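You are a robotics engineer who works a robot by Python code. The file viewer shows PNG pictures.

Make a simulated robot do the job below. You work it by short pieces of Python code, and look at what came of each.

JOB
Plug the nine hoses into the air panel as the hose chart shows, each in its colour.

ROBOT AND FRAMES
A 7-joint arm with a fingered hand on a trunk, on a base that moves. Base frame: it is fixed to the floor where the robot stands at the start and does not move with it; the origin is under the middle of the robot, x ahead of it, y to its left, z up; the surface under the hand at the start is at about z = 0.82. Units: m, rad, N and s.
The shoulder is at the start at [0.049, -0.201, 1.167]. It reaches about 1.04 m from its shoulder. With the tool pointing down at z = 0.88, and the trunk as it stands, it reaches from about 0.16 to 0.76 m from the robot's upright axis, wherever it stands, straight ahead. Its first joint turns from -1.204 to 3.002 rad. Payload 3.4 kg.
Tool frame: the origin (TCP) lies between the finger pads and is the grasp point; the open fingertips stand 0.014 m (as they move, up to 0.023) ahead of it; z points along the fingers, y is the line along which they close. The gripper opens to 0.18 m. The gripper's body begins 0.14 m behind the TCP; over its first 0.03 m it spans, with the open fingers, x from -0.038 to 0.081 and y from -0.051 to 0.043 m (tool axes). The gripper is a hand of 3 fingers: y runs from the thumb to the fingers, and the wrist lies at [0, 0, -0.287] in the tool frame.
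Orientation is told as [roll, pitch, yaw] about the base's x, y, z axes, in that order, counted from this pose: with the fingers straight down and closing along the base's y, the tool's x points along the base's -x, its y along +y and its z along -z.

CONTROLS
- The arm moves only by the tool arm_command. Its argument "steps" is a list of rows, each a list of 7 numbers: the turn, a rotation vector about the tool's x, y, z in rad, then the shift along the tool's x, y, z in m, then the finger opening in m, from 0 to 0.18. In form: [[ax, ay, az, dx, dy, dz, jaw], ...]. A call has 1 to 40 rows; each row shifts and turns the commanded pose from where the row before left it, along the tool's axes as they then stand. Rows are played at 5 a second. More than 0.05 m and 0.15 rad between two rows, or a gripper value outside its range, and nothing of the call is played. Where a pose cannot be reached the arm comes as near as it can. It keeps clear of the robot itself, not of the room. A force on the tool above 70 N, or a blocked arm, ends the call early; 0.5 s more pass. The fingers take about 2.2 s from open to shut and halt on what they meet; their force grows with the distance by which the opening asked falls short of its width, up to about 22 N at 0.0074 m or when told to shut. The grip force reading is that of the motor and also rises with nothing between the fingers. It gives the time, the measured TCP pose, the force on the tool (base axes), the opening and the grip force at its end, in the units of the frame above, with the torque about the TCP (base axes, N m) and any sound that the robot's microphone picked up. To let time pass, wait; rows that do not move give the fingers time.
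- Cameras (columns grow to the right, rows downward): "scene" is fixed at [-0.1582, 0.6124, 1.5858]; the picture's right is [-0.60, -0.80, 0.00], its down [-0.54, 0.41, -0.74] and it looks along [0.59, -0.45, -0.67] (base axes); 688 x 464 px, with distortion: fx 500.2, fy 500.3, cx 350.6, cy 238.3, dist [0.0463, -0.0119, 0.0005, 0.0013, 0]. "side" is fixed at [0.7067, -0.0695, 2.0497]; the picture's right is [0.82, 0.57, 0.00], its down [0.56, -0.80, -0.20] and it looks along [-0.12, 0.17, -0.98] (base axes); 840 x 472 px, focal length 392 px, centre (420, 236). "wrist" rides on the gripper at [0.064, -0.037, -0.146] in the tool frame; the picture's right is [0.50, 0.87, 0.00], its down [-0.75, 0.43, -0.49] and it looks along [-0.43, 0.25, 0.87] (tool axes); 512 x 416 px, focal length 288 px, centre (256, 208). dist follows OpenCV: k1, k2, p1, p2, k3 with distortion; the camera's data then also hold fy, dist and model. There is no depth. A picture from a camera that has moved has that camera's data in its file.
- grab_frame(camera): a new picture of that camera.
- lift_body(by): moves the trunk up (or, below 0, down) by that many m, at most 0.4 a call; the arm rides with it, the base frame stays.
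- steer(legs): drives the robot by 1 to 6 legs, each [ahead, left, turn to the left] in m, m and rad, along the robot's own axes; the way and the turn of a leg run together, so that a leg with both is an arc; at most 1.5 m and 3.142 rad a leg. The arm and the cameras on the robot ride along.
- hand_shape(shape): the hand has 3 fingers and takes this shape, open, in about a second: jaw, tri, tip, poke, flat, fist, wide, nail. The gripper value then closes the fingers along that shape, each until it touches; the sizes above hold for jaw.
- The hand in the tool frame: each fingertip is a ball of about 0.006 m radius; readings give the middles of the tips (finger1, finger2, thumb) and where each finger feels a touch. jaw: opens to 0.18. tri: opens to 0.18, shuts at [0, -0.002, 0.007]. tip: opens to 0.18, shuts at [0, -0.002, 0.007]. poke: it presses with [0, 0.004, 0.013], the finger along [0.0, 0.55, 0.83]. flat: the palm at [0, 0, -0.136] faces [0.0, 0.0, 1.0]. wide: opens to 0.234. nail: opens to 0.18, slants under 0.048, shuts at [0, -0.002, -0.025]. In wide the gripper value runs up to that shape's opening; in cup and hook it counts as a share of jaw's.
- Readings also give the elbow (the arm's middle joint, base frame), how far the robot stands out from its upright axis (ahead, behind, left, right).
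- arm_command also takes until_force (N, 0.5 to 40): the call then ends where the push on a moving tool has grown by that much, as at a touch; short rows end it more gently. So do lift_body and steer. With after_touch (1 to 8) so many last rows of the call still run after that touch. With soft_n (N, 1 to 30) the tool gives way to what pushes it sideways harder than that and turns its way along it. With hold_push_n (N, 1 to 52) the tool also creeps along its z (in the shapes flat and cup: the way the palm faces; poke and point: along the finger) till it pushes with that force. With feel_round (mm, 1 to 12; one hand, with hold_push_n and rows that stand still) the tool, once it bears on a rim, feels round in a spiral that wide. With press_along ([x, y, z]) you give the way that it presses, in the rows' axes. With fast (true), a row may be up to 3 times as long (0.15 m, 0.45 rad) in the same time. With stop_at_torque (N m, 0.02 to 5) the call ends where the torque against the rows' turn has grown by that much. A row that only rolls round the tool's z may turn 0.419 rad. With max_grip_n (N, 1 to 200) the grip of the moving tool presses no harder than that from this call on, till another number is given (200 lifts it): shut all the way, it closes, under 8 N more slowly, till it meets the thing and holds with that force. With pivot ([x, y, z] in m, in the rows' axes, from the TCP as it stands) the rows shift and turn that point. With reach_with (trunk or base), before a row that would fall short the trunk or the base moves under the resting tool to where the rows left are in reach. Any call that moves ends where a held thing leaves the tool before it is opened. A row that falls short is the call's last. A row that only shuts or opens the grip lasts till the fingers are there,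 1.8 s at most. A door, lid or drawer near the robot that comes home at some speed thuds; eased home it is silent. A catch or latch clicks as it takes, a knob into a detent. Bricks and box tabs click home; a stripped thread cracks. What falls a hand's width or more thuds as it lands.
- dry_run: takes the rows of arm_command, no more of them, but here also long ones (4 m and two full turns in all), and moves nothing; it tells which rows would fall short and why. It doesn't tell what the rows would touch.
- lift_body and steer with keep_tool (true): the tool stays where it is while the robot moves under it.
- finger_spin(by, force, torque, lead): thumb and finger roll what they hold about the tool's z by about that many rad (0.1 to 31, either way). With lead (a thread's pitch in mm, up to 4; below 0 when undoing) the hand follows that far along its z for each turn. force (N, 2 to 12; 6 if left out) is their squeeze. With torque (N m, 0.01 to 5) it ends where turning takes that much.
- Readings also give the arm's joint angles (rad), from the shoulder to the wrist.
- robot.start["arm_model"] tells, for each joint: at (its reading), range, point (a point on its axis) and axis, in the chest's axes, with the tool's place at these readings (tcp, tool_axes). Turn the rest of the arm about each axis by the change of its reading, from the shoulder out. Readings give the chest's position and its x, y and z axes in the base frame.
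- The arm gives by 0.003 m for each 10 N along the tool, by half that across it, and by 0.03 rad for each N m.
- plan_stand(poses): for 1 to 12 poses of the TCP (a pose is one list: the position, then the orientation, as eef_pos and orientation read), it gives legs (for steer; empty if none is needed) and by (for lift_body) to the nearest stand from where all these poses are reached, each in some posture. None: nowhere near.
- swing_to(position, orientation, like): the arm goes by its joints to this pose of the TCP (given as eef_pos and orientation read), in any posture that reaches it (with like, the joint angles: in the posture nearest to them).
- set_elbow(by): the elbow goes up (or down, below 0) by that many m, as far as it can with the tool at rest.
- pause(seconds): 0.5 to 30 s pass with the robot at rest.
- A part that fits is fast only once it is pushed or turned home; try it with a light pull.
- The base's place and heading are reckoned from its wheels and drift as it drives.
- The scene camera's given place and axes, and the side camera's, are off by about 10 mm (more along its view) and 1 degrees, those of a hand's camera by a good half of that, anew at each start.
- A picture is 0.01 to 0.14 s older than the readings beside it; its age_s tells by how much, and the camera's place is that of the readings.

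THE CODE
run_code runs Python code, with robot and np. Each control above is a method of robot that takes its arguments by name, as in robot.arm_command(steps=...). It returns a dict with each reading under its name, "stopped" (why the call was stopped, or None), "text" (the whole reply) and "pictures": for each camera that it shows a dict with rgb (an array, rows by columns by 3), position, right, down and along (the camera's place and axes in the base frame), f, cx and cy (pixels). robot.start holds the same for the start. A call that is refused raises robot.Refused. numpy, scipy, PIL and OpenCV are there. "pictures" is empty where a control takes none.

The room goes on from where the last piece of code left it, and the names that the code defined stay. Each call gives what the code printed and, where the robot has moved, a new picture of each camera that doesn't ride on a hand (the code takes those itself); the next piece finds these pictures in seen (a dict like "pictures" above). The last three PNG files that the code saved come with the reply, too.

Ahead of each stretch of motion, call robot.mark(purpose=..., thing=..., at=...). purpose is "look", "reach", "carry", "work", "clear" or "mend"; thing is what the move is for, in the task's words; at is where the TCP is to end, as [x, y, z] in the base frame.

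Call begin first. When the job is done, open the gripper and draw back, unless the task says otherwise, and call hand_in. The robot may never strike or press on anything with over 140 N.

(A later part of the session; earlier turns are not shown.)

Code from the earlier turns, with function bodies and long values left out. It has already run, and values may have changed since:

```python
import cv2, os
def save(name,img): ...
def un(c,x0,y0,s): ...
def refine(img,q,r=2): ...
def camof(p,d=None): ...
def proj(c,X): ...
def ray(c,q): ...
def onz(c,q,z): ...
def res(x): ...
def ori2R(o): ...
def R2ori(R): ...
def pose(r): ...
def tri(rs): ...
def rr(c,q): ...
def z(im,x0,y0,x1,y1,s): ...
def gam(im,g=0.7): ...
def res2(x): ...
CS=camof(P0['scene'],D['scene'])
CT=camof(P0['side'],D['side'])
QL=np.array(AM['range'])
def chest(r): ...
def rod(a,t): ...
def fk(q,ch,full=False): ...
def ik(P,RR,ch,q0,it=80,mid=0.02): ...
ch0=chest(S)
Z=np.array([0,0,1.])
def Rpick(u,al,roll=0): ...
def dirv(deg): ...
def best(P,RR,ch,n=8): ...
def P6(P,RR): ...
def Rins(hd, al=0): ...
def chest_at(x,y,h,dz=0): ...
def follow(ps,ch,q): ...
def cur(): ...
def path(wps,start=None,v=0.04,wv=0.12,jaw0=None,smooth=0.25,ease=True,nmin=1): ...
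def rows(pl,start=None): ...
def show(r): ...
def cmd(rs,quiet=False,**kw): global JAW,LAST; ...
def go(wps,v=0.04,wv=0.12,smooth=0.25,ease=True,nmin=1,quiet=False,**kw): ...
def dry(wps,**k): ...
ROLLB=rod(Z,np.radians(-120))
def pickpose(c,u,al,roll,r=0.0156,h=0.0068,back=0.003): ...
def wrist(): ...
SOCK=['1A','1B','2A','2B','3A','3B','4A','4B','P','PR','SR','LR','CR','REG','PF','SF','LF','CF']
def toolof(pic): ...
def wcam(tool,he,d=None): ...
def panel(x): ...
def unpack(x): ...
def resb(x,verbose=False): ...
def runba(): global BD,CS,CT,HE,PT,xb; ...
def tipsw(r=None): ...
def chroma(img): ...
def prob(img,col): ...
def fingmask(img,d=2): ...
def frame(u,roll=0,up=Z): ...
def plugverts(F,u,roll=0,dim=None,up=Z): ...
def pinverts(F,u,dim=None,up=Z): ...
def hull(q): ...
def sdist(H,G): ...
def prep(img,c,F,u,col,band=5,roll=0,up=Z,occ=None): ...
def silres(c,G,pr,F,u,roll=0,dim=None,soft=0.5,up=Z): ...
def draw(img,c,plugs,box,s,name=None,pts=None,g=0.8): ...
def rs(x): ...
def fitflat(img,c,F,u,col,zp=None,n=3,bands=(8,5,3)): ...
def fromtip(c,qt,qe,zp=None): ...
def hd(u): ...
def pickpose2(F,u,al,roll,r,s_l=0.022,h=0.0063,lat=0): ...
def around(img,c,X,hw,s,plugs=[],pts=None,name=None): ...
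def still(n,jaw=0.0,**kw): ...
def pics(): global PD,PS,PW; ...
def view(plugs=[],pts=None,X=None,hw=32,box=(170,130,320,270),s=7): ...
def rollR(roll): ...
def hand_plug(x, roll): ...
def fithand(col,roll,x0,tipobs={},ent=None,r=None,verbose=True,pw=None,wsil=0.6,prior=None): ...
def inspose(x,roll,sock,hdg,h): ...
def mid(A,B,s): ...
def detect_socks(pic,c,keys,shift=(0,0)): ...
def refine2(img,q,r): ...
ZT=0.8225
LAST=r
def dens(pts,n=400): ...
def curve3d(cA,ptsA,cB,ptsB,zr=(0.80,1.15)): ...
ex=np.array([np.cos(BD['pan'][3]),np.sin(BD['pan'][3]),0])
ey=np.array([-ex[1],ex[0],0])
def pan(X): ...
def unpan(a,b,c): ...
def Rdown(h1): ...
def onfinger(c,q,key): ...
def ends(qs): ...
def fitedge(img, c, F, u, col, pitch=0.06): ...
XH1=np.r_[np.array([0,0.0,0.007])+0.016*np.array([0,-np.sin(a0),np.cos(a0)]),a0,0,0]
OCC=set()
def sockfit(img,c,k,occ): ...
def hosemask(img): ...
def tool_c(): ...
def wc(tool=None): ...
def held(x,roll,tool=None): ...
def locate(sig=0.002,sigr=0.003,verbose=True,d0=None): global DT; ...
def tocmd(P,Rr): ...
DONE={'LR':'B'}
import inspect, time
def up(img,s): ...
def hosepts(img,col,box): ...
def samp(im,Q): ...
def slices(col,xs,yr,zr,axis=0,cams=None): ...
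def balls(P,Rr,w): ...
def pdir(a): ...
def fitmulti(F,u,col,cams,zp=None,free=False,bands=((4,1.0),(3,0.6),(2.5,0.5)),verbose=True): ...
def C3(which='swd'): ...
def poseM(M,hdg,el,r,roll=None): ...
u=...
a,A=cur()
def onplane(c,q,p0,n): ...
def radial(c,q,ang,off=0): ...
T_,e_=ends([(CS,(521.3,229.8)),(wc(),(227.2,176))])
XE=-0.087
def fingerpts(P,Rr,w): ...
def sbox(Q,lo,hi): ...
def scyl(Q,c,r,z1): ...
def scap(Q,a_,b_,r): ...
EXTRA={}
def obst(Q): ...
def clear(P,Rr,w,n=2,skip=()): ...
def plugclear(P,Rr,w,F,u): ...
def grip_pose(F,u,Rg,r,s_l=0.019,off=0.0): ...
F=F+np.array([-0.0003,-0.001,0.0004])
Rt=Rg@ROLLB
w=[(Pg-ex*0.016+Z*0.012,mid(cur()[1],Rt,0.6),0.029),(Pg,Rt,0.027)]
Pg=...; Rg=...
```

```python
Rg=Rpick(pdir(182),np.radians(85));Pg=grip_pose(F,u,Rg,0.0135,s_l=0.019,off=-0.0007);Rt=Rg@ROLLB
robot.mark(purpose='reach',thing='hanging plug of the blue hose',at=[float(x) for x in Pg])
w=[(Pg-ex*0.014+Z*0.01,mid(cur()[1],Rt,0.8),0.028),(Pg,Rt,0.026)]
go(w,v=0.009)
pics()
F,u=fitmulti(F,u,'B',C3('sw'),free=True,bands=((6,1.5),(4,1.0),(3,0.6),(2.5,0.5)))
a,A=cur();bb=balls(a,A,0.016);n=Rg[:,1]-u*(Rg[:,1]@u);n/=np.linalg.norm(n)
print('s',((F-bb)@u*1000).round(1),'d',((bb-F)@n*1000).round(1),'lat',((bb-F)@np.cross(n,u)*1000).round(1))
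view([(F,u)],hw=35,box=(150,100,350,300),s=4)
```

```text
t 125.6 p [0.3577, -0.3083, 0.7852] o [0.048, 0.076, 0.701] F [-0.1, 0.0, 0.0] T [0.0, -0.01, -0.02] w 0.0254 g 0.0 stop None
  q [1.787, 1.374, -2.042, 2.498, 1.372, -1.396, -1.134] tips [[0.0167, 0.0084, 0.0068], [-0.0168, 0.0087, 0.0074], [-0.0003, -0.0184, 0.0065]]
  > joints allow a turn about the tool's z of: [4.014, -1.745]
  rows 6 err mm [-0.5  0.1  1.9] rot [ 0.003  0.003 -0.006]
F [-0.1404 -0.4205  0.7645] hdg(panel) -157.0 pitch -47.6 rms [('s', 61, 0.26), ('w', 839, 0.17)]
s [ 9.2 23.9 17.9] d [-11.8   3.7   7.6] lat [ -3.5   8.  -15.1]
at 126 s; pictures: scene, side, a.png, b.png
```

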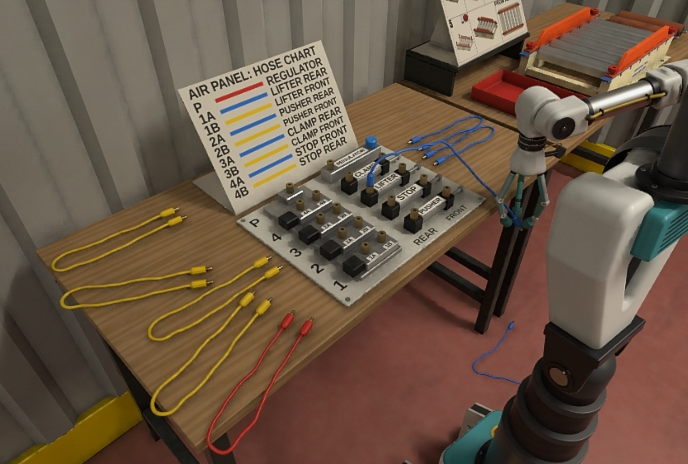

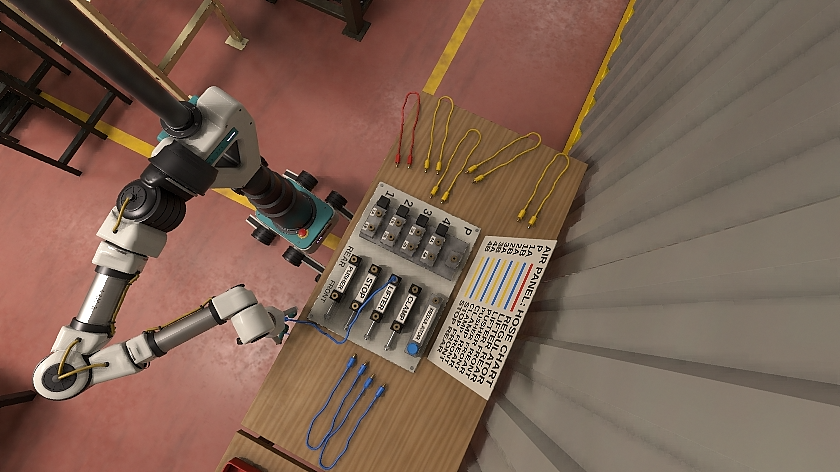

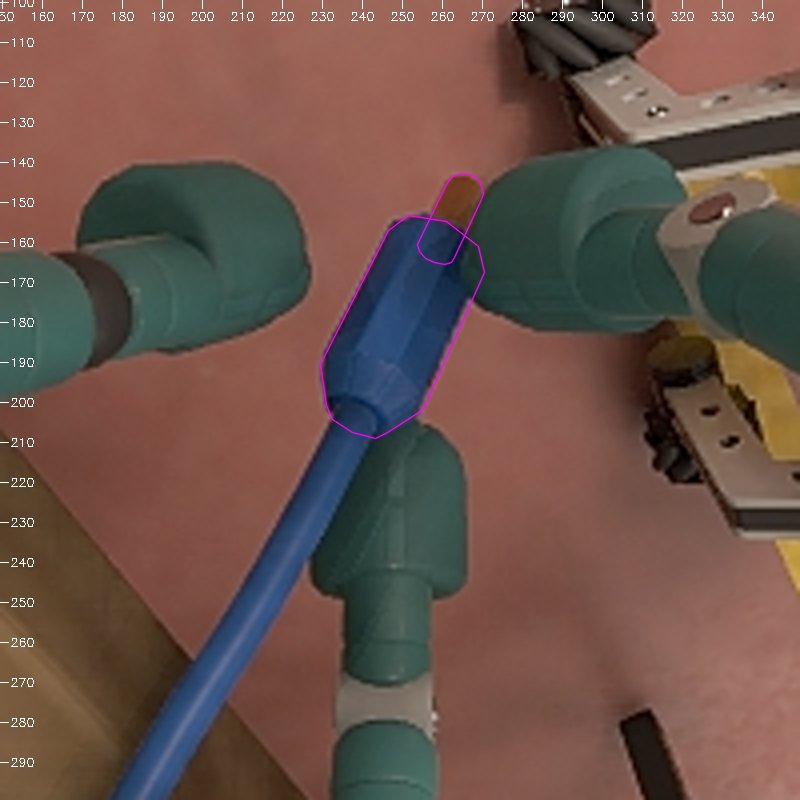

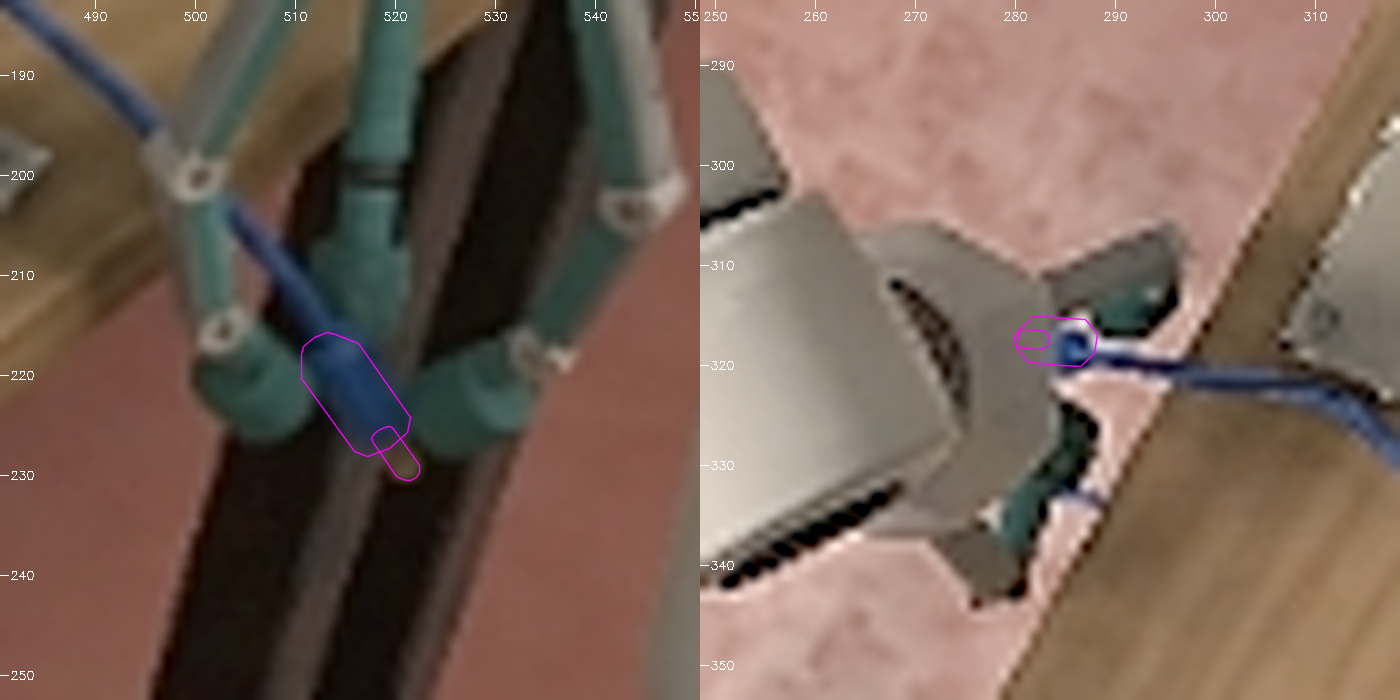

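```python
Rg=Rpick(pdir(186),np.radians(80));Pg=grip_pose(F,u,Rg,0.0135,s_l=0.0185,off=-0.0003);Rt=Rg@ROLLB
print(clear(Pg,Rt,0.016),(Pg-cur()[0]).round(4))
go([(Pg,Rt,0.014)],v=0.005,nmin=3,ease=False,max_grip_n=6)
still(1,0.0)
a0,A0=cur()
robot.mark(purpose='carry',thing='blue hose plug to socket 1A',at=[float(x) for x in PT['1A']+Z*0.03])
R3=Rpick(pdir(184),np.radians(66))@ROLLB
go([(a0+Z*0.05-ex*0.004,R3,0.0)],v=0.02,wv=0.08,max_grip_n=14)
pics()
xh=fithand('B',ROLLB,XH1)
view([held(xh,ROLLB)],hw=35,box=(150,100,350,300),s=4)
```

```text
[(-0.1, 'table', 'th', 12), (34.5, 'plate', 'f2', 15)] [-0.0013  0.0028 -0.0024]
t 127.0 p [0.3577, -0.3055, 0.7808] o [0.089, 0.15, 0.785] F [0.4, -0.4, -0.1] T [-0.02, 0.0, 0.0] w 0.0201 g 6.3 stop None
  q [1.904, 1.293, -2.131, 2.456, 1.482, -1.421, -1.201] tips [[0.0098, 0.0068, 0.0051], [-0.0095, 0.0063, 0.0065], [-0.0001, -0.0137, 0.0062]]
  > touch: [[0.0069, 0.004, 0.0071], [-0.0075, 0.0037, 0.0052], [0.0007, -0.0103, 0.0042]]
  > joints allow a turn about the tool's z of: [4.189, -1.745]
  rows 3 err mm [ 1.3 -0.  -2. ] rot [0.001 0.    0.003]
t 127.3 p [0.3577, -0.3055, 0.7808] o [0.089, 0.15, 0.785] F [0.3, 0.0, -0.1] T [-0.01, -0.01, 0.01] w 0.0202 g 5.5 stop None
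  q [1.904, 1.293, -2.131, 2.456, 1.482, -1.421, -1.201] tips [[0.0098, 0.0068, 0.0051], [-0.0095, 0.0063, 0.0065], [-0.0001, -0.0137, 0.0062]]
  > mean force: [0.13, 0.13, 0.31]
  > touch: [[0.0073, 0.004, 0.0067], [-0.0069, 0.0035, 0.0058], [0.0005, -0.0096, 0.0051]]
  > joints allow a turn about the tool's z of: [4.189, -1.745]
t 128.9 p [0.3525, -0.3065, 0.8314] o [0.217, 0.362, 0.775] F [-0.1, 0.6, -0.5] T [0.05, -0.01, 0.03] w 0.0197 g 14.6 stop None
  q [1.967, 1.148, -2.044, 2.293, 1.845, -1.611, -1.215] tips [[0.0082, 0.0068, 0.0048], [-0.0091, 0.0045, 0.0045], [-0.0006, -0.0129, 0.0051]]
  > touch: [[0.0056, 0.0041, 0.006], [-0.0069, 0.0022, 0.0047], [-0.0001, -0.0088, 0.0054]]
  > joints allow a turn about the tool's z of: [4.189, -1.745]
  rows 6 err mm [-1.2 -0.4  0.6] rot [-0.003  0.    -0.004]
x mm [-3.7 -6.5 19.4] al,yaw,spin [21.3 -9.8  0.7] tip [ -6.3 -11.9  33.2] sil 0.14 374 tipres [] [] d [ 9.6 10.7 12.6] stations [12.9 20.1 16.7]
at 129 s; pictures: scene, side, a.png, b.png
```

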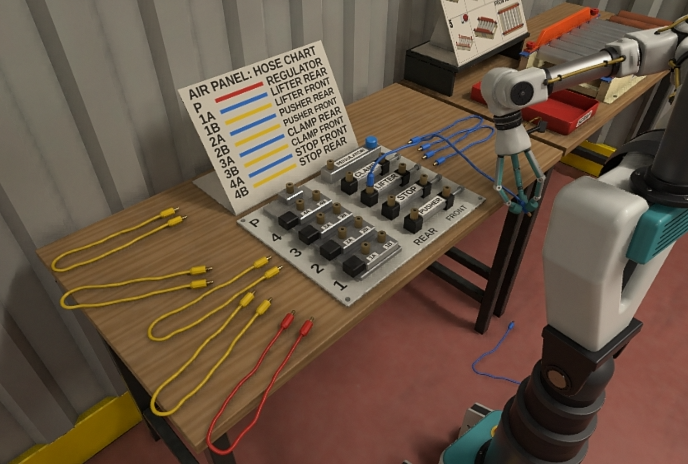

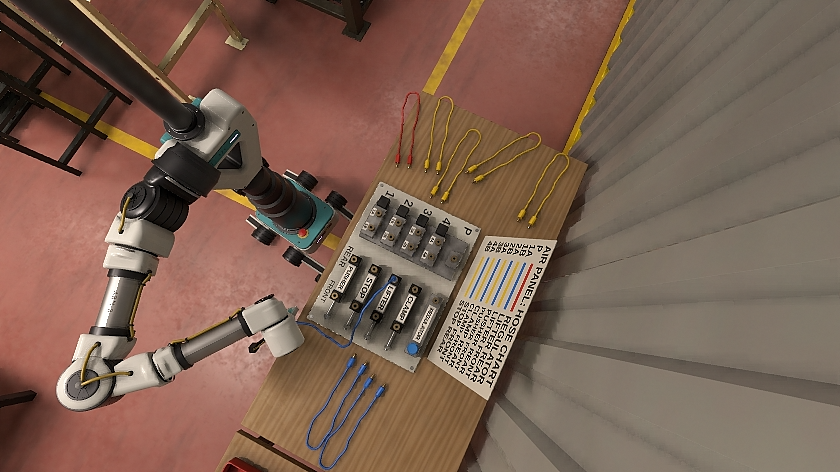

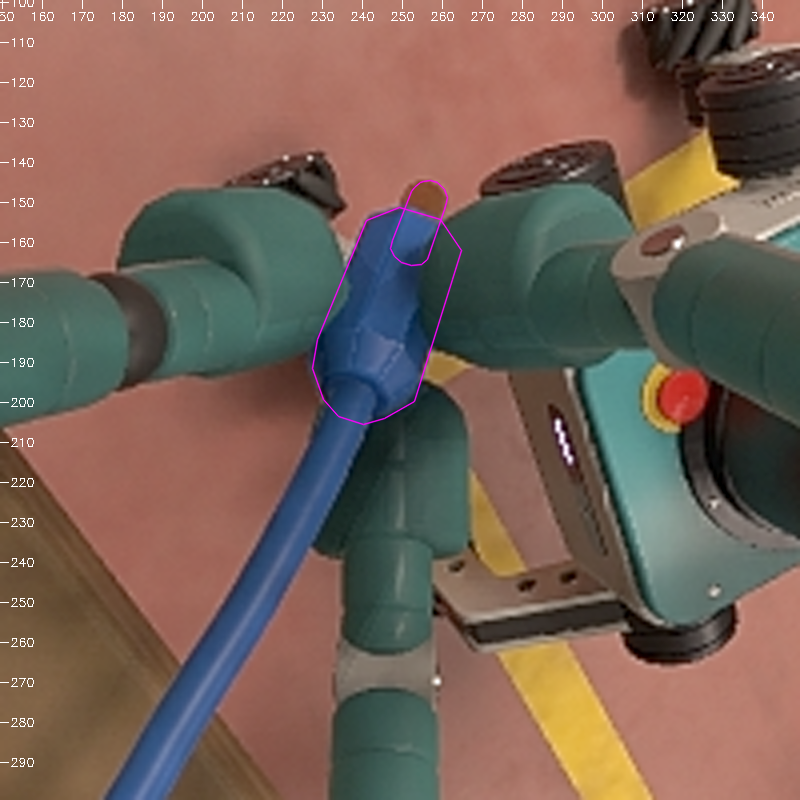

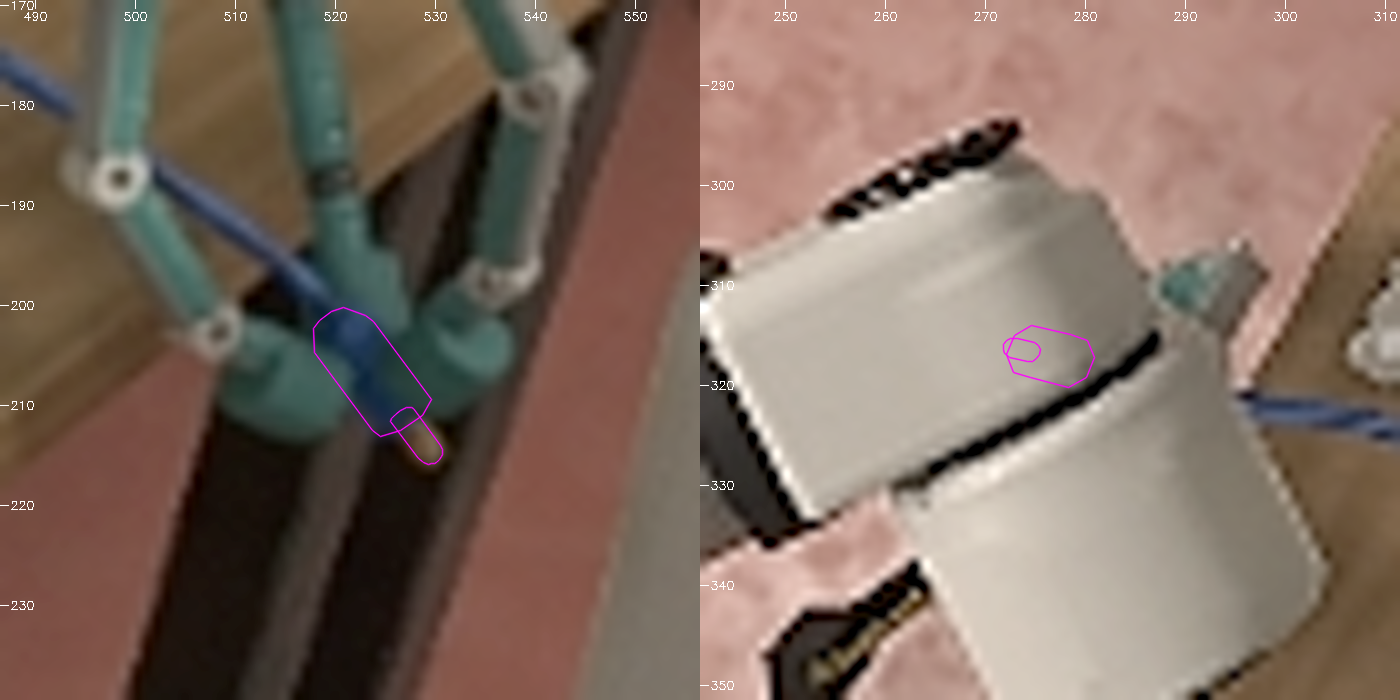

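```python
def hover(x,key,hdg,h,roll=None): return inspose(x,ROLLB if roll is None else roll,PT[key],hdg+hd(ex),h)
Ph,Rhv=hover(xh,'1A',112,0.014)
a0,A0=cur()
w=[(unpan(-0.09,-0.38,0.95),mid(A0,Rhv,0.2),0),(unpan(-0.04,-0.2,1.0),mid(A0,Rhv,0.6),0),(Ph+Z*0.04-ey*0.02,Rhv,0),(Ph,Rhv,0)]
r=dry(w,v=0.03,wv=0.1)
print(min(clear(p_,R_,0.018,1)[0] for p_,R_,j in path(w,v=0.03)))
assert 'every row' in r['text']
go(w,v=0.03,wv=0.1)
pics();locate()
xh=fithand('B',ROLLB,xh)
view([held(xh,ROLLB)],pts=[PT['1A']],hw=35,box=(150,100,350,300),s=4)
```

```text
21 every row is in reach
fingertips at the last pose, as now bent (base frame): [[0.42, 0.134, 0.926], [0.434, 0.125, 0.933], [0.417, 0.114, 0.93]]
(28.1, 'table', 'th', 5)
t 134.5 p [0.4227, 0.1273, 0.9351] o [-0.033, -0.405, -0.541] F [0.0, 0.0, -1.1] T [-0.04, -0.02, 0.01] w 0.0198 g 14.1 stop None
  q [2.304, -0.115, -1.883, 2.1, 1.794, -1.33, 1.04] tips [[0.0101, 0.0047, 0.0056], [-0.0082, 0.0043, 0.0045], [0.0001, -0.0133, 0.0054]]
  > touch: [[0.0073, 0.0028, 0.006], [-0.0057, 0.0004, 0.0049], [-0.0002, -0.0098, 0.0054]]
  > joints allow a turn about the tool's z of: [2.269, -4.014]
  rows 21 err mm [-0.9  0.9  0.9] rot [0.001 0.001 0.001]
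DT [ 0.5 -2.  -0.7  0.3 -0.6  0.1] {'1A': 0.1, '1B': 0.1, '2A': 0.1, '2B': 0.0, '3A': 0.1, '4A': 0.1, 'PR': 0.1}
x mm [-4.3 -5.1 19.6] al,yaw,spin [16.4 -6.9  8.4] tip [-6.1 -9.3 33.9] sil 0.09 318 tipres [] [] d [ 9.9 11.3 11.7] stations [12.  18.6 15.9]
at 135 s; pictures: scene, side, a.png, b.png
```

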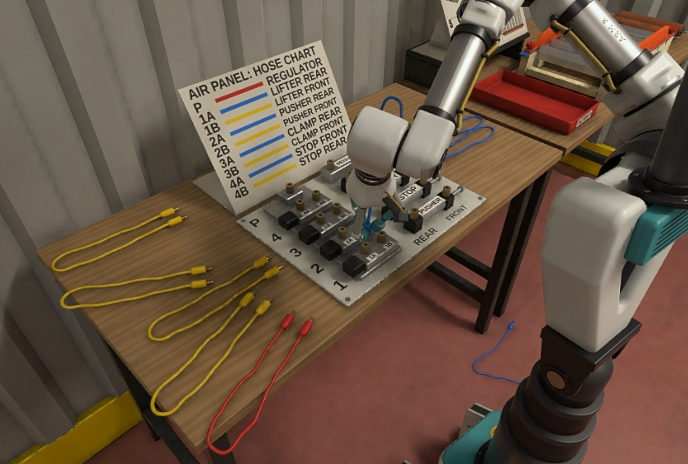

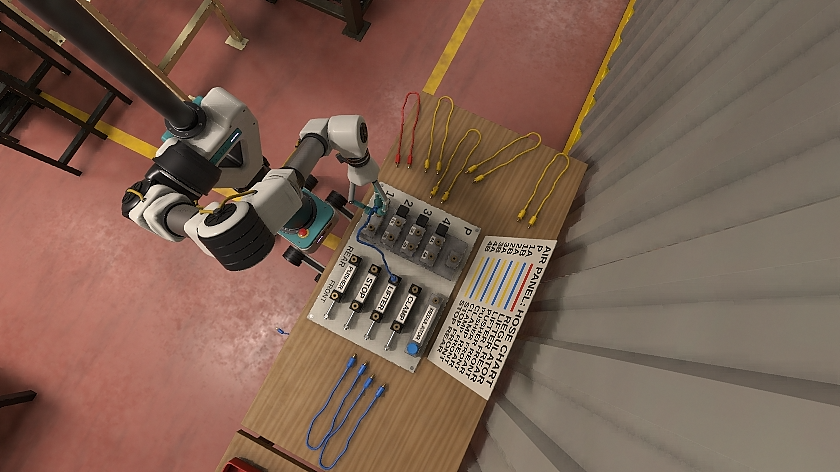

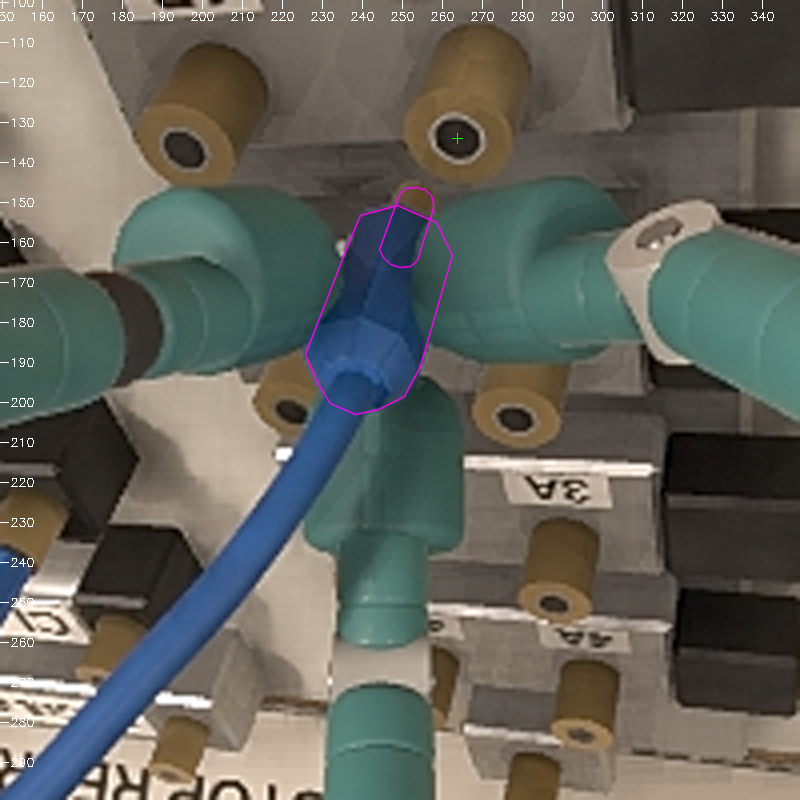

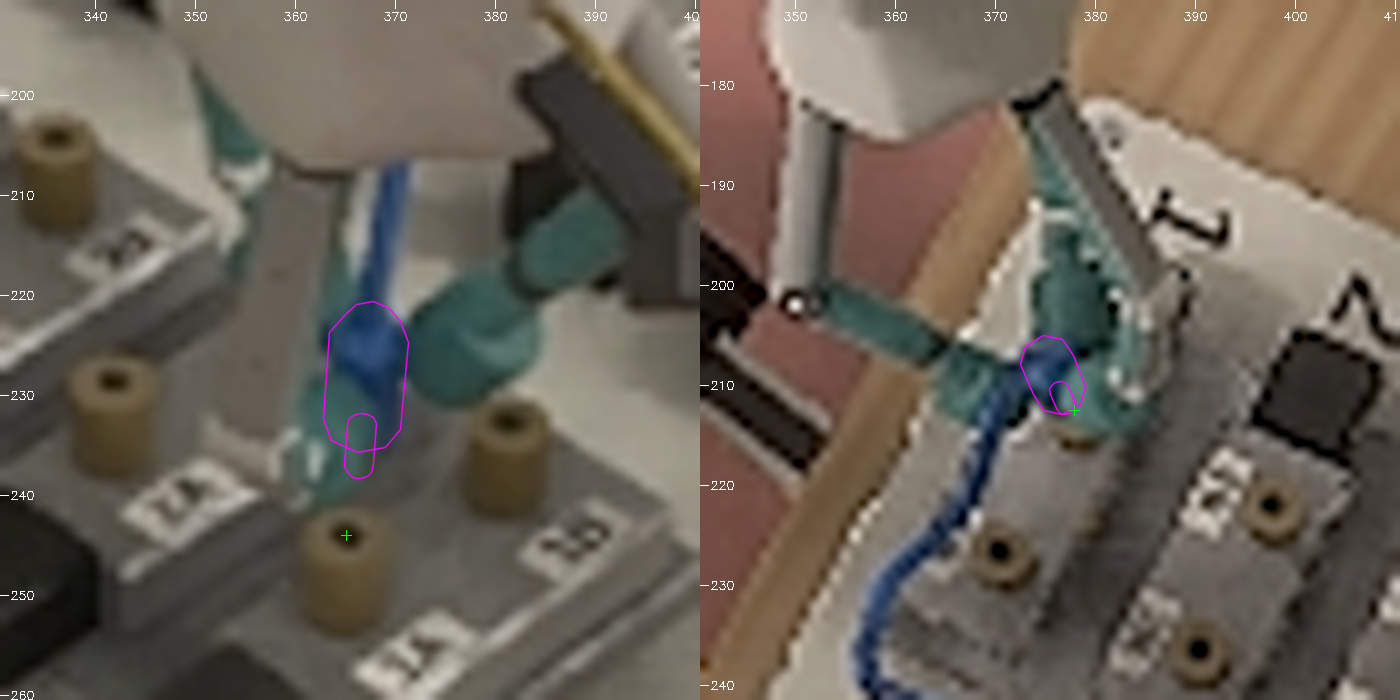

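```python
def down(d,n,jaw=0.0,vec=None,**kw):
    a,A=cur();v=A.T@((-Z if vec is None else vec)*d/n);return cmd([[0,0,0,float(v[0]),float(v[1]),float(v[2]),jaw]]*n,**kw)
def tipnow(x,roll=None):
    F_,u_,_,_=held(x,ROLLB if roll is None else roll);return F_+u_*0.015
def feed(key,hdg,x,roll=None,dep=0.006):
    Pi,Ri=tocmd(*hover(x,key,hdg,0.003,roll))
    robot.mark(purpose='work',thing='push the plug into socket '+key,at=[float(v) for v in Pi-Z*0.02])
    r=go([(Pi,Ri,0.0)],v=0.008,wv=0.06,ease=False,nmin=2,quiet=True)
    e=PT[key]-tipnow(x,roll);print('off before feed mm',(e*1000).round(1))
    r=down(0.003+dep,3,until_force=4,quiet=True)
    e=tipnow(x,roll)-PT[key];print('tip rel mm',(e*1000).round(1),'F',r['contact_force'],'stop',r['stopped'],[l for l in r['text'].split('\n') if 'heard' in l])
    return e,r
def push(key,x,roll=None,d=0.025,uf=24):
    r=down(d,7,until_force=uf,max_grip_n=20,quiet=True)
    e=tipnow(x,roll)-PT[key];h=[l for l in r['text'].split('\n') if 'heard' in l]
    print('pushed: tip rel mm',(e*1000).round(1),'F',r['contact_force'],'stop',r['stopped'],h,'tips',r['fingertips'])
    return any('snap' in l or 'click' in l for l in h),r
xh=fithand('B',ROLLB,xh,tipobs={'wrist':np.array([252.0,149.3])})
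e,r=feed('1A',112,xh)
if e[2]<-0.003: ok,r=push('1A',xh)
```

```text
x mm [-4.3 -4.9 19.4] al,yaw,spin [15.6 -6.5  7.6] tip [-6.1 -8.9 33.7] sil 0.1 318 tipres [ 2.1 -0.5] [] d [ 9.9 11.6 11.6] stations [11.9 18.3 15.6]
off before feed mm [-0.3  2.2 -2.7]
tip rel mm [ 0.5 -1.  -5.3] F [-0.6, 0.5, 3.2] stop None []
pushed: tip rel mm [ -0.5   1.2 -21.3] F [-3.2, 0.2, 25.9] stop None ['heard: snap'] tips [[0.0055, 0.0051, 0.0035], [-0.0076, 0.0043, 0.0051], [-0.0002, -0.0142, 0.005]]
at 140 s; pictures: scene, side
```

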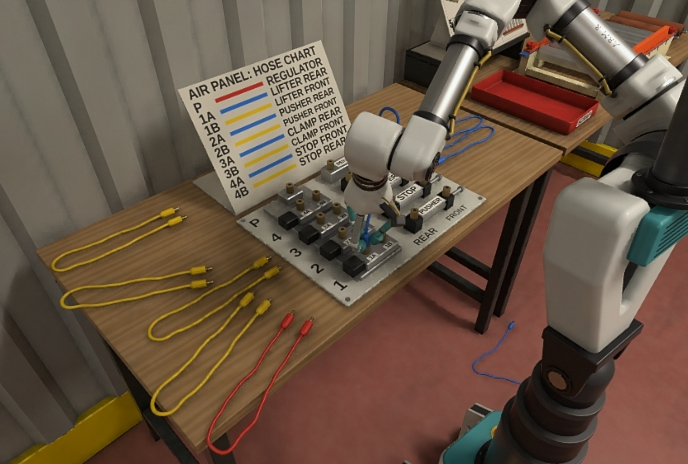

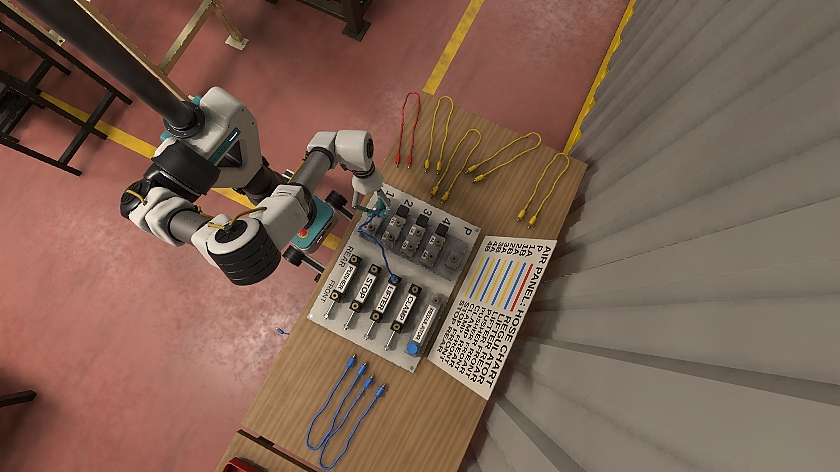

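```python
def letgo(key,col,f,hdg,out=0.05,upz=0.06):
    r=down(-(f*0.00058+0.003),3,quiet=True);print('light pull F',r['contact_force'],[l for l in r['text'].split('\n') if 'heard' in l])
    OCC.add(key);DONE[key]=col
    a,A=cur();robot.mark(purpose='clear',thing='plug in socket '+key,at=[float(v) for v in a+pdir(hdg)*out+Z*upz])
    still(1,0.032,quiet=True)
    return r
r=letgo('1A','B',25.9,112)
a0,A0=cur()
go([(a0+Z*0.018+pdir(112)*0.003,A0,0.034),(a0+Z*0.06+pdir(112)*0.05,A0,0.034),(a0+Z*0.10+pdir(100)*0.12,A0,0.034)],v=0.03)
pics()
save('a.png',draw(PS['rgb'],CS,[],(270,60,530,310),4));save('b.png',draw(PD['rgb'],CT,[],(300,160,490,390),4))
```

```text
light pull F [-1.6, 1.9, -9.7] []
t 145.5 p [0.3868, 0.2425, 1.0047] o [-0.039, -0.293, -0.524] F [-0.4, -0.1, -0.3] T [0.02, -0.02, 0.02] w 0.0338 g 0.1 stop None
  q [2.314, -0.286, -1.662, 1.752, 1.995, -1.475, 0.897] tips [[0.0207, 0.0127, 0.0063], [-0.0197, 0.012, 0.0072], [0.0002, -0.0238, 0.007]]
  > joints allow a turn about the tool's z of: [2.269, -4.014]
  rows 8 err mm [-0.2  1.2  2.1] rot [-0.005 -0.005 -0.002]
at 146 s; pictures: scene, side, a.png, b.png
```

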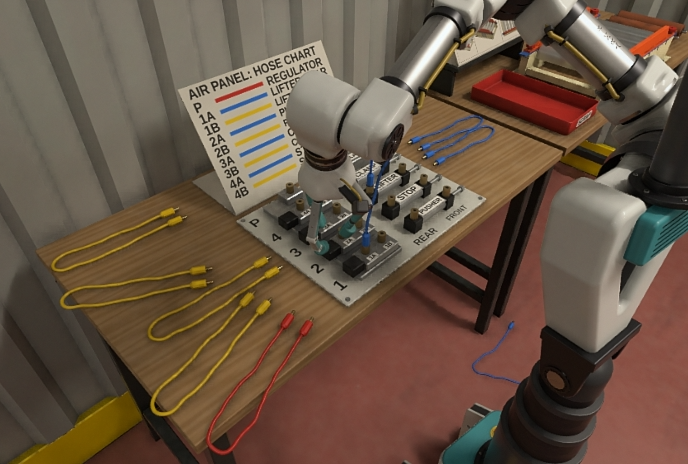

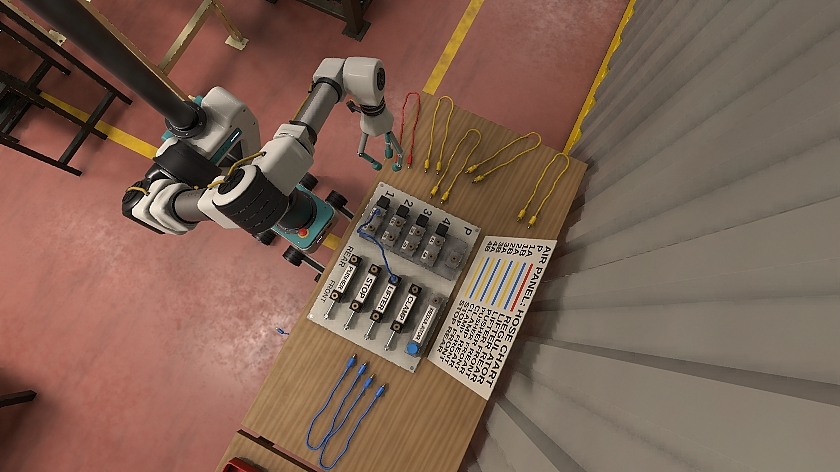

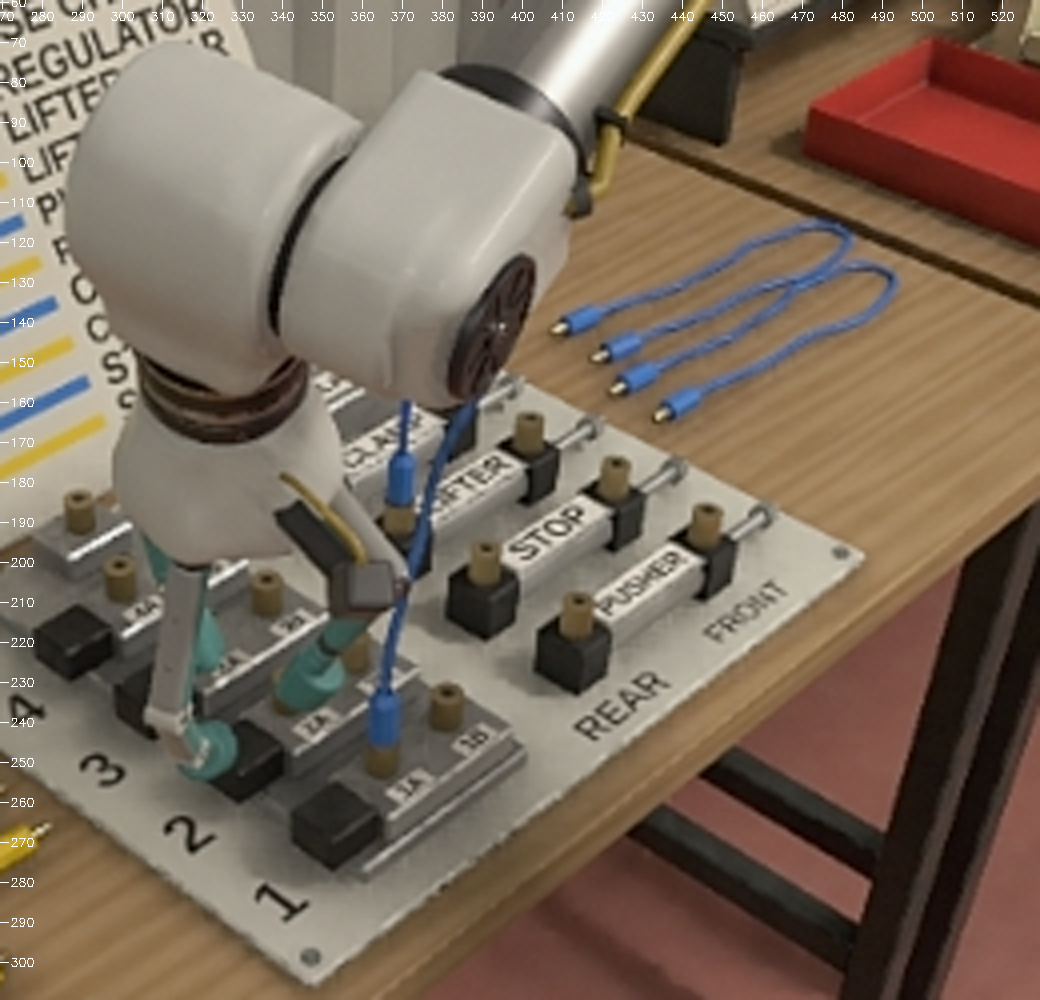

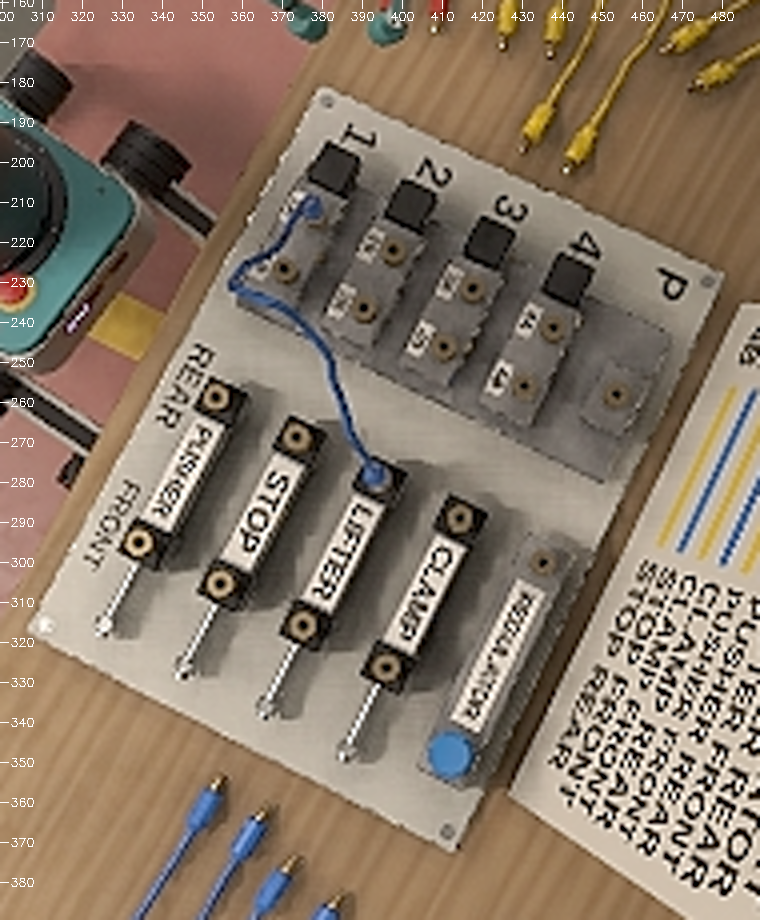

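```python
print(ch0)
def margin(P,Rr,ch,seeds):
    b=(-1,None)
    for q0 in seeds:
        q,e,m,el=ik(P,Rr,ch,q0,it=50)
        if e<1e-3:
            m=np.minimum(q-QL[:,0],QL[:,1]-q)[:6].min()
            if m>b[0]: b=(round(float(m),2),q)
    return b
x0h=np.array([-0.002,-0.005,0.02,np.radians(16),0,0])
def insP(key,hdg): return hover(x0h,key,hdg,0.0)
seeds=[np.array([2.0,0.3,-1.6,1.8,1.9,-1.5,0.5]),np.array([1.6,0.3,-1.2,1.2,0.3,-1.6,2.0]),np.array([1.6,0.3,-1.2,1.2,0.3,-1.6,-2.0]),np.array([1.5,0.5,-0.8,1.3,-2.5,1.6,0]),np.array([1.2,0.1,-0.3,1.0,-1.8,1.6,1.5])]
PS_={'pinY2':poseM(unpan(0.117,0.165,0.828),-91,47,0.016),'pinY3':poseM(unpan(0.2,0.29,0.828),-115,50,0.016),'pinR':poseM(unpan(-0.04,0.21,0.828),-69,47,0.016),
 'seat':poseM(unpan(0.09,0.12,0.828),-72,33,0.014),'4B':insP('4B',-90),'1B':insP('1B',-90),'CF':insP('CF',-90),'PF':insP('PF',-90)}
t0=time.time()
for dz in (-0.1,0.05):
  for (bx,by,bh) in [(0,0,0),(0.05,0.2,0),(0.05,0.3,0),(0.05,0.3,-0.3),(0.05,0.3,0.3),(0.05,0.4,-0.3),(0.05,0.45,0),(0.05,0.2,0.6),(0.05,0.3,0.7),(0.05,0.55,-0.5)]:
    ch=chest_at(bx,by,bh,dz)
    print((bx,by,bh,dz),{k:margin(*p,ch,seeds)[0] for k,p in PS_.items()})
print(time.time()-t0)
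print('rack feet',[onz(CT,q,0).round(2) for q in [(237,45),(55,37),(353,33),(80,172),(128,108)]])
```

```text
(array([ 0.0331, -0.0011,  1.1692]), array([[ 0.9951, -0.    ,  0.099 ],
       [ 0.0002,  1.    , -0.0019],
       [-0.099 ,  0.0019,  0.9951]]))
(0, 0, 0, -0.1) {'pinY2': -1, 'pinY3': -1, 'pinR': -1, 'seat': -1, '4B': 0.52, '1B': 0.56, 'CF': 0.41, 'PF': 0.45}
(0.05, 0.2, 0, -0.1) {'pinY2': 0.0, 'pinY3': -1, 'pinR': -1, 'seat': -1, '4B': 0.48, '1B': 0.4, 'CF': 0.51, 'PF': 0.2}
(0.05, 0.3, 0, -0.1) {'pinY2': 0.24, 'pinY3': -1, 'pinR': 0.09, 'seat': 0.17, '4B': 0.42, '1B': 0.33, 'CF': 0.36, 'PF': 0.46}
(0.05, 0.3, -0.3, -0.1) {'pinY2': -1, 'pinY3': -1, 'pinR': -1, 'seat': -1, '4B': 0.45, '1B': 0.47, 'CF': 0.35, 'PF': 0.42}
(0.05, 0.3, 0.3, -0.1) {'pinY2': 0.36, 'pinY3': 0.1, 'pinR': 0.29, 'seat': 0.24, '4B': 0.36, '1B': 0.29, 'CF': 0.09, 'PF': 0.4}
(0.05, 0.4, -0.3, -0.1) {'pinY2': 0.17, 'pinY3': -1, 'pinR': 0.1, 'seat': 0.15, '4B': 0.49, '1B': 0.38, 'CF': -1, 'PF': 0.3}
(0.05, 0.45, 0, -0.1) {'pinY2': 0.36, 'pinY3': 0.2, 'pinR': 0.19, 'seat': 0.26, '4B': 0.47, '1B': 0.2, 'CF': 0.14, 'PF': 0.0}
(0.05, 0.2, 0.6, -0.1) {'pinY2': 0.32, 'pinY3': 0.06, 'pinR': 0.34, 'seat': 0.27, '4B': 0.58, '1B': 0.12, 'CF': 0.51, 'PF': 0.1}
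(0.05, 0.3, 0.7, -0.1) {'pinY2': 0.23, 'pinY3': 0.2, 'pinR': 0.26, 'seat': 0.15, '4B': 0.49, '1B': 0.08, 'CF': 0.38, 'PF': -1}
(0.05, 0.55, -0.5, -0.1) {'pinY2': 0.33, 'pinY3': -1, 'pinR': 0.21, 'seat': 0.34, '4B': 0.35, '1B': 0.5, 'CF': -1, 'PF': -1}
(0, 0, 0, 0.05) {'pinY2': -1, 'pinY3': -1, 'pinR': -1, 'seat': -1, '4B': 0.65, '1B': 0.58, 'CF': 0.54, 'PF': 0.52}
(0.05, 0.2, 0, 0.05) {'pinY2': 0.0, 'pinY3': -1, 'pinR': -1, 'seat': -1, '4B': 0.62, '1B': 0.34, 'CF': 0.45, 'PF': 0.51}
(0.05, 0.3, 0, 0.05) {'pinY2': 0.23, 'pinY3': -1, 'pinR': 0.04, 'seat': 0.16, '4B': 0.56, '1B': 0.39, 'CF': 0.4, 'PF': 0.55}
(0.05, 0.3, -0.3, 0.05) {'pinY2': -1, 'pinY3': -1, 'pinR': -1, 'seat': -1, '4B': 0.52, '1B': 0.53, 'CF': 0.38, 'PF': 0.45}
(0.05, 0.3, 0.3, 0.05) {'pinY2': 0.35, 'pinY3': 0.19, 'pinR': 0.26, 'seat': 0.21, '4B': 0.49, '1B': 0.25, 'CF': 0.44, 'PF': 0.48}
(0.05, 0.4, -0.3, 0.05) {'pinY2': 0.17, 'pinY3': -1, 'pinR': 0.05, 'seat': 0.15, '4B': 0.48, '1B': 0.48, 'CF': 0.27, 'PF': 0.38}
(0.05, 0.45, 0, 0.05) {'pinY2': 0.33, 'pinY3': 0.25, 'pinR': 0.31, 'seat': 0.21, '4B': 0.44, '1B': 0.59, 'CF': 0.29, 'PF': 0.39}
(0.05, 0.2, 0.6, 0.05) {'pinY2': 0.35, 'pinY3': 0.17, 'pinR': 0.36, 'seat': 0.23, '4B': 0.64, '1B': 0.06, 'CF': 0.6, 'PF': 0.13}
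(0.05, 0.3, 0.7, 0.05) {'pinY2': 0.3, 'pinY3': 0.31, 'pinR': 0.32, 'seat': 0.19, '4B': 0.53, '1B': 0.16, 'CF': 0.48, 'PF': 0.08}
(0.05, 0.55, -0.5, 0.05) {'pinY2': 0.32, 'pinY3': -1, 'pinR': 0.29, 'seat': 0.29, '4B': 0.57, '1B': 0.52, 'CF': -1, 'PF': 0.29}
38.333701848983765
rack feet [array([-1.08,  0.63,  0.  ]), array([-2.01,  0.06,  0.  ]), array([-0.57,  1.09,  0.  ]), array([-1.28, -0.47,  0.  ]), array([-1.33, -0.04,  0.  ])]
at 146 s; pictures: none, as the robot has not moved
```

```python
def legclear(bx,by,bh,legs=((0.33,0.525),(0.48,-0.55))):
    o=[]
    for l in legs:
        q=rod(Z,-bh)[:2,:2]@(np.array(l)-[bx,by]);o.append(np.linalg.norm(np.maximum(np.abs(q)-[0.256,0.24],0))-0.025)
    return round(min(o),3)
PS_={'pinY3':poseM(unpan(0.2,0.29,0.828),-112,45,0.016),'seat3':poseM(unpan(0.24,0.12,0.828),-85,33,0.014),'pinY4':poseM(unpan(0.404,0.22,0.828),-88,47,0.016),'pinY1':poseM(unpan(0.09,0.245,0.828),-74,38,0.016),'pinR':poseM(unpan(-0.003,0.22,0.828),-69,45,0.016),
 'seat':poseM(unpan(0.05,0.12,0.828),-75,33,0.014),'SR':insP('SR',-90),'CF':insP('CF',-90),'PF':insP('PF',-90),'1B':insP('1B',90),'sec':poseM(unpan(0.15,0.17,0.832),90,55,0.014)}
print(list(PS_))
sd=[np.array([2.0,0.3,-1.6,1.8,1.9,-1.5,0.5]),np.array([1.6,0.3,-1.2,1.2,0.3,-1.6,2.0]),np.array([1.6,0.3,-1.2,1.2,0.3,-1.6,-2.0])]
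for dz in (0.05,):
  for bx,by,bh in [(0.05,0.35,0.3),(0.05,0.42,0.15),(0.03,0.42,0.3),(0.1,0.3,0.5),(0.13,0.25,0.6),(0.02,0.5,0.1),(0.1,0.35,0.6),(0.15,0.2,0.8),(0.12,0.2,0.3)]:
    ch=chest_at(bx,by,bh,dz)
    print((bx,by,bh,dz),'leg',legclear(bx,by,bh),'edge',round(float(XE-pan(np.array([bx,by,0]))[0]),2),[margin(*p,ch,sd)[0] for k,p in PS_.items()])
save('a.png',draw(PS['rgb'],CS,[],(20,180,360,464),3));save('b.png',draw(PD['rgb'],CT,[],(230,60,600,300),3))
```

```text
['pinY3', 'seat3', 'pinY4', 'pinY1', 'pinR', 'seat', 'SR', 'CF', 'PF', '1B', 'sec']
(0.05, 0.35, 0.3, 0.05) leg 0.038 edge 0.25 [0.17, 0.2, 0.24, 0.26, 0.17, 0.17, -1, 0.4, 0.12, -1, 0.26]
(0.05, 0.42, 0.15, 0.05) leg 0.012 edge 0.24 [0.19, 0.21, 0.24, 0.26, 0.06, 0.12, 0.35, 0.3, 0.18, -1, 0.37]
(0.03, 0.42, 0.3, 0.05) leg 0.037 edge 0.26 [0.23, 0.18, 0.3, 0.24, 0.02, 0.13, 0.23, 0.29, 0.1, -1, 0.36]
(0.1, 0.3, 0.5, 0.05) leg 0.029 edge 0.21 [0.24, 0.21, 0.25, 0.28, 0.19, 0.19, -1, 0.19, 0.09, -1, 0.02]
(0.13, 0.25, 0.6, 0.05) leg 0.039 edge 0.19 [0.25, 0.22, 0.24, 0.28, 0.28, 0.25, -1, 0.16, 0.06, -1, -1]
(0.02, 0.5, 0.1, 0.05) leg 0.03 edge 0.26 [0.22, 0.19, 0.3, 0.21, 0.1, 0.23, 0.67, -1, 0.29, 0.04, 0.58]
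(0.1, 0.35, 0.6, 0.05) leg 0.008 edge 0.2 [0.31, 0.17, 0.27, 0.28, 0.0, 0.02, 0.13, 0.1, 0.05, -1, -1]
(0.15, 0.2, 0.8, 0.05) leg 0.078 edge 0.17 [0.28, 0.21, 0.24, 0.29, 0.35, 0.28, -1, -1, 0.01, -1, 0.17]
(0.12, 0.2, 0.3, 0.05) leg 0.017 edge 0.2 [-1, 0.1, -1, -1, -1, 0.12, -1, -1, -1, -1, 0.14]
at 146 s; pictures: a.png, b.png
```

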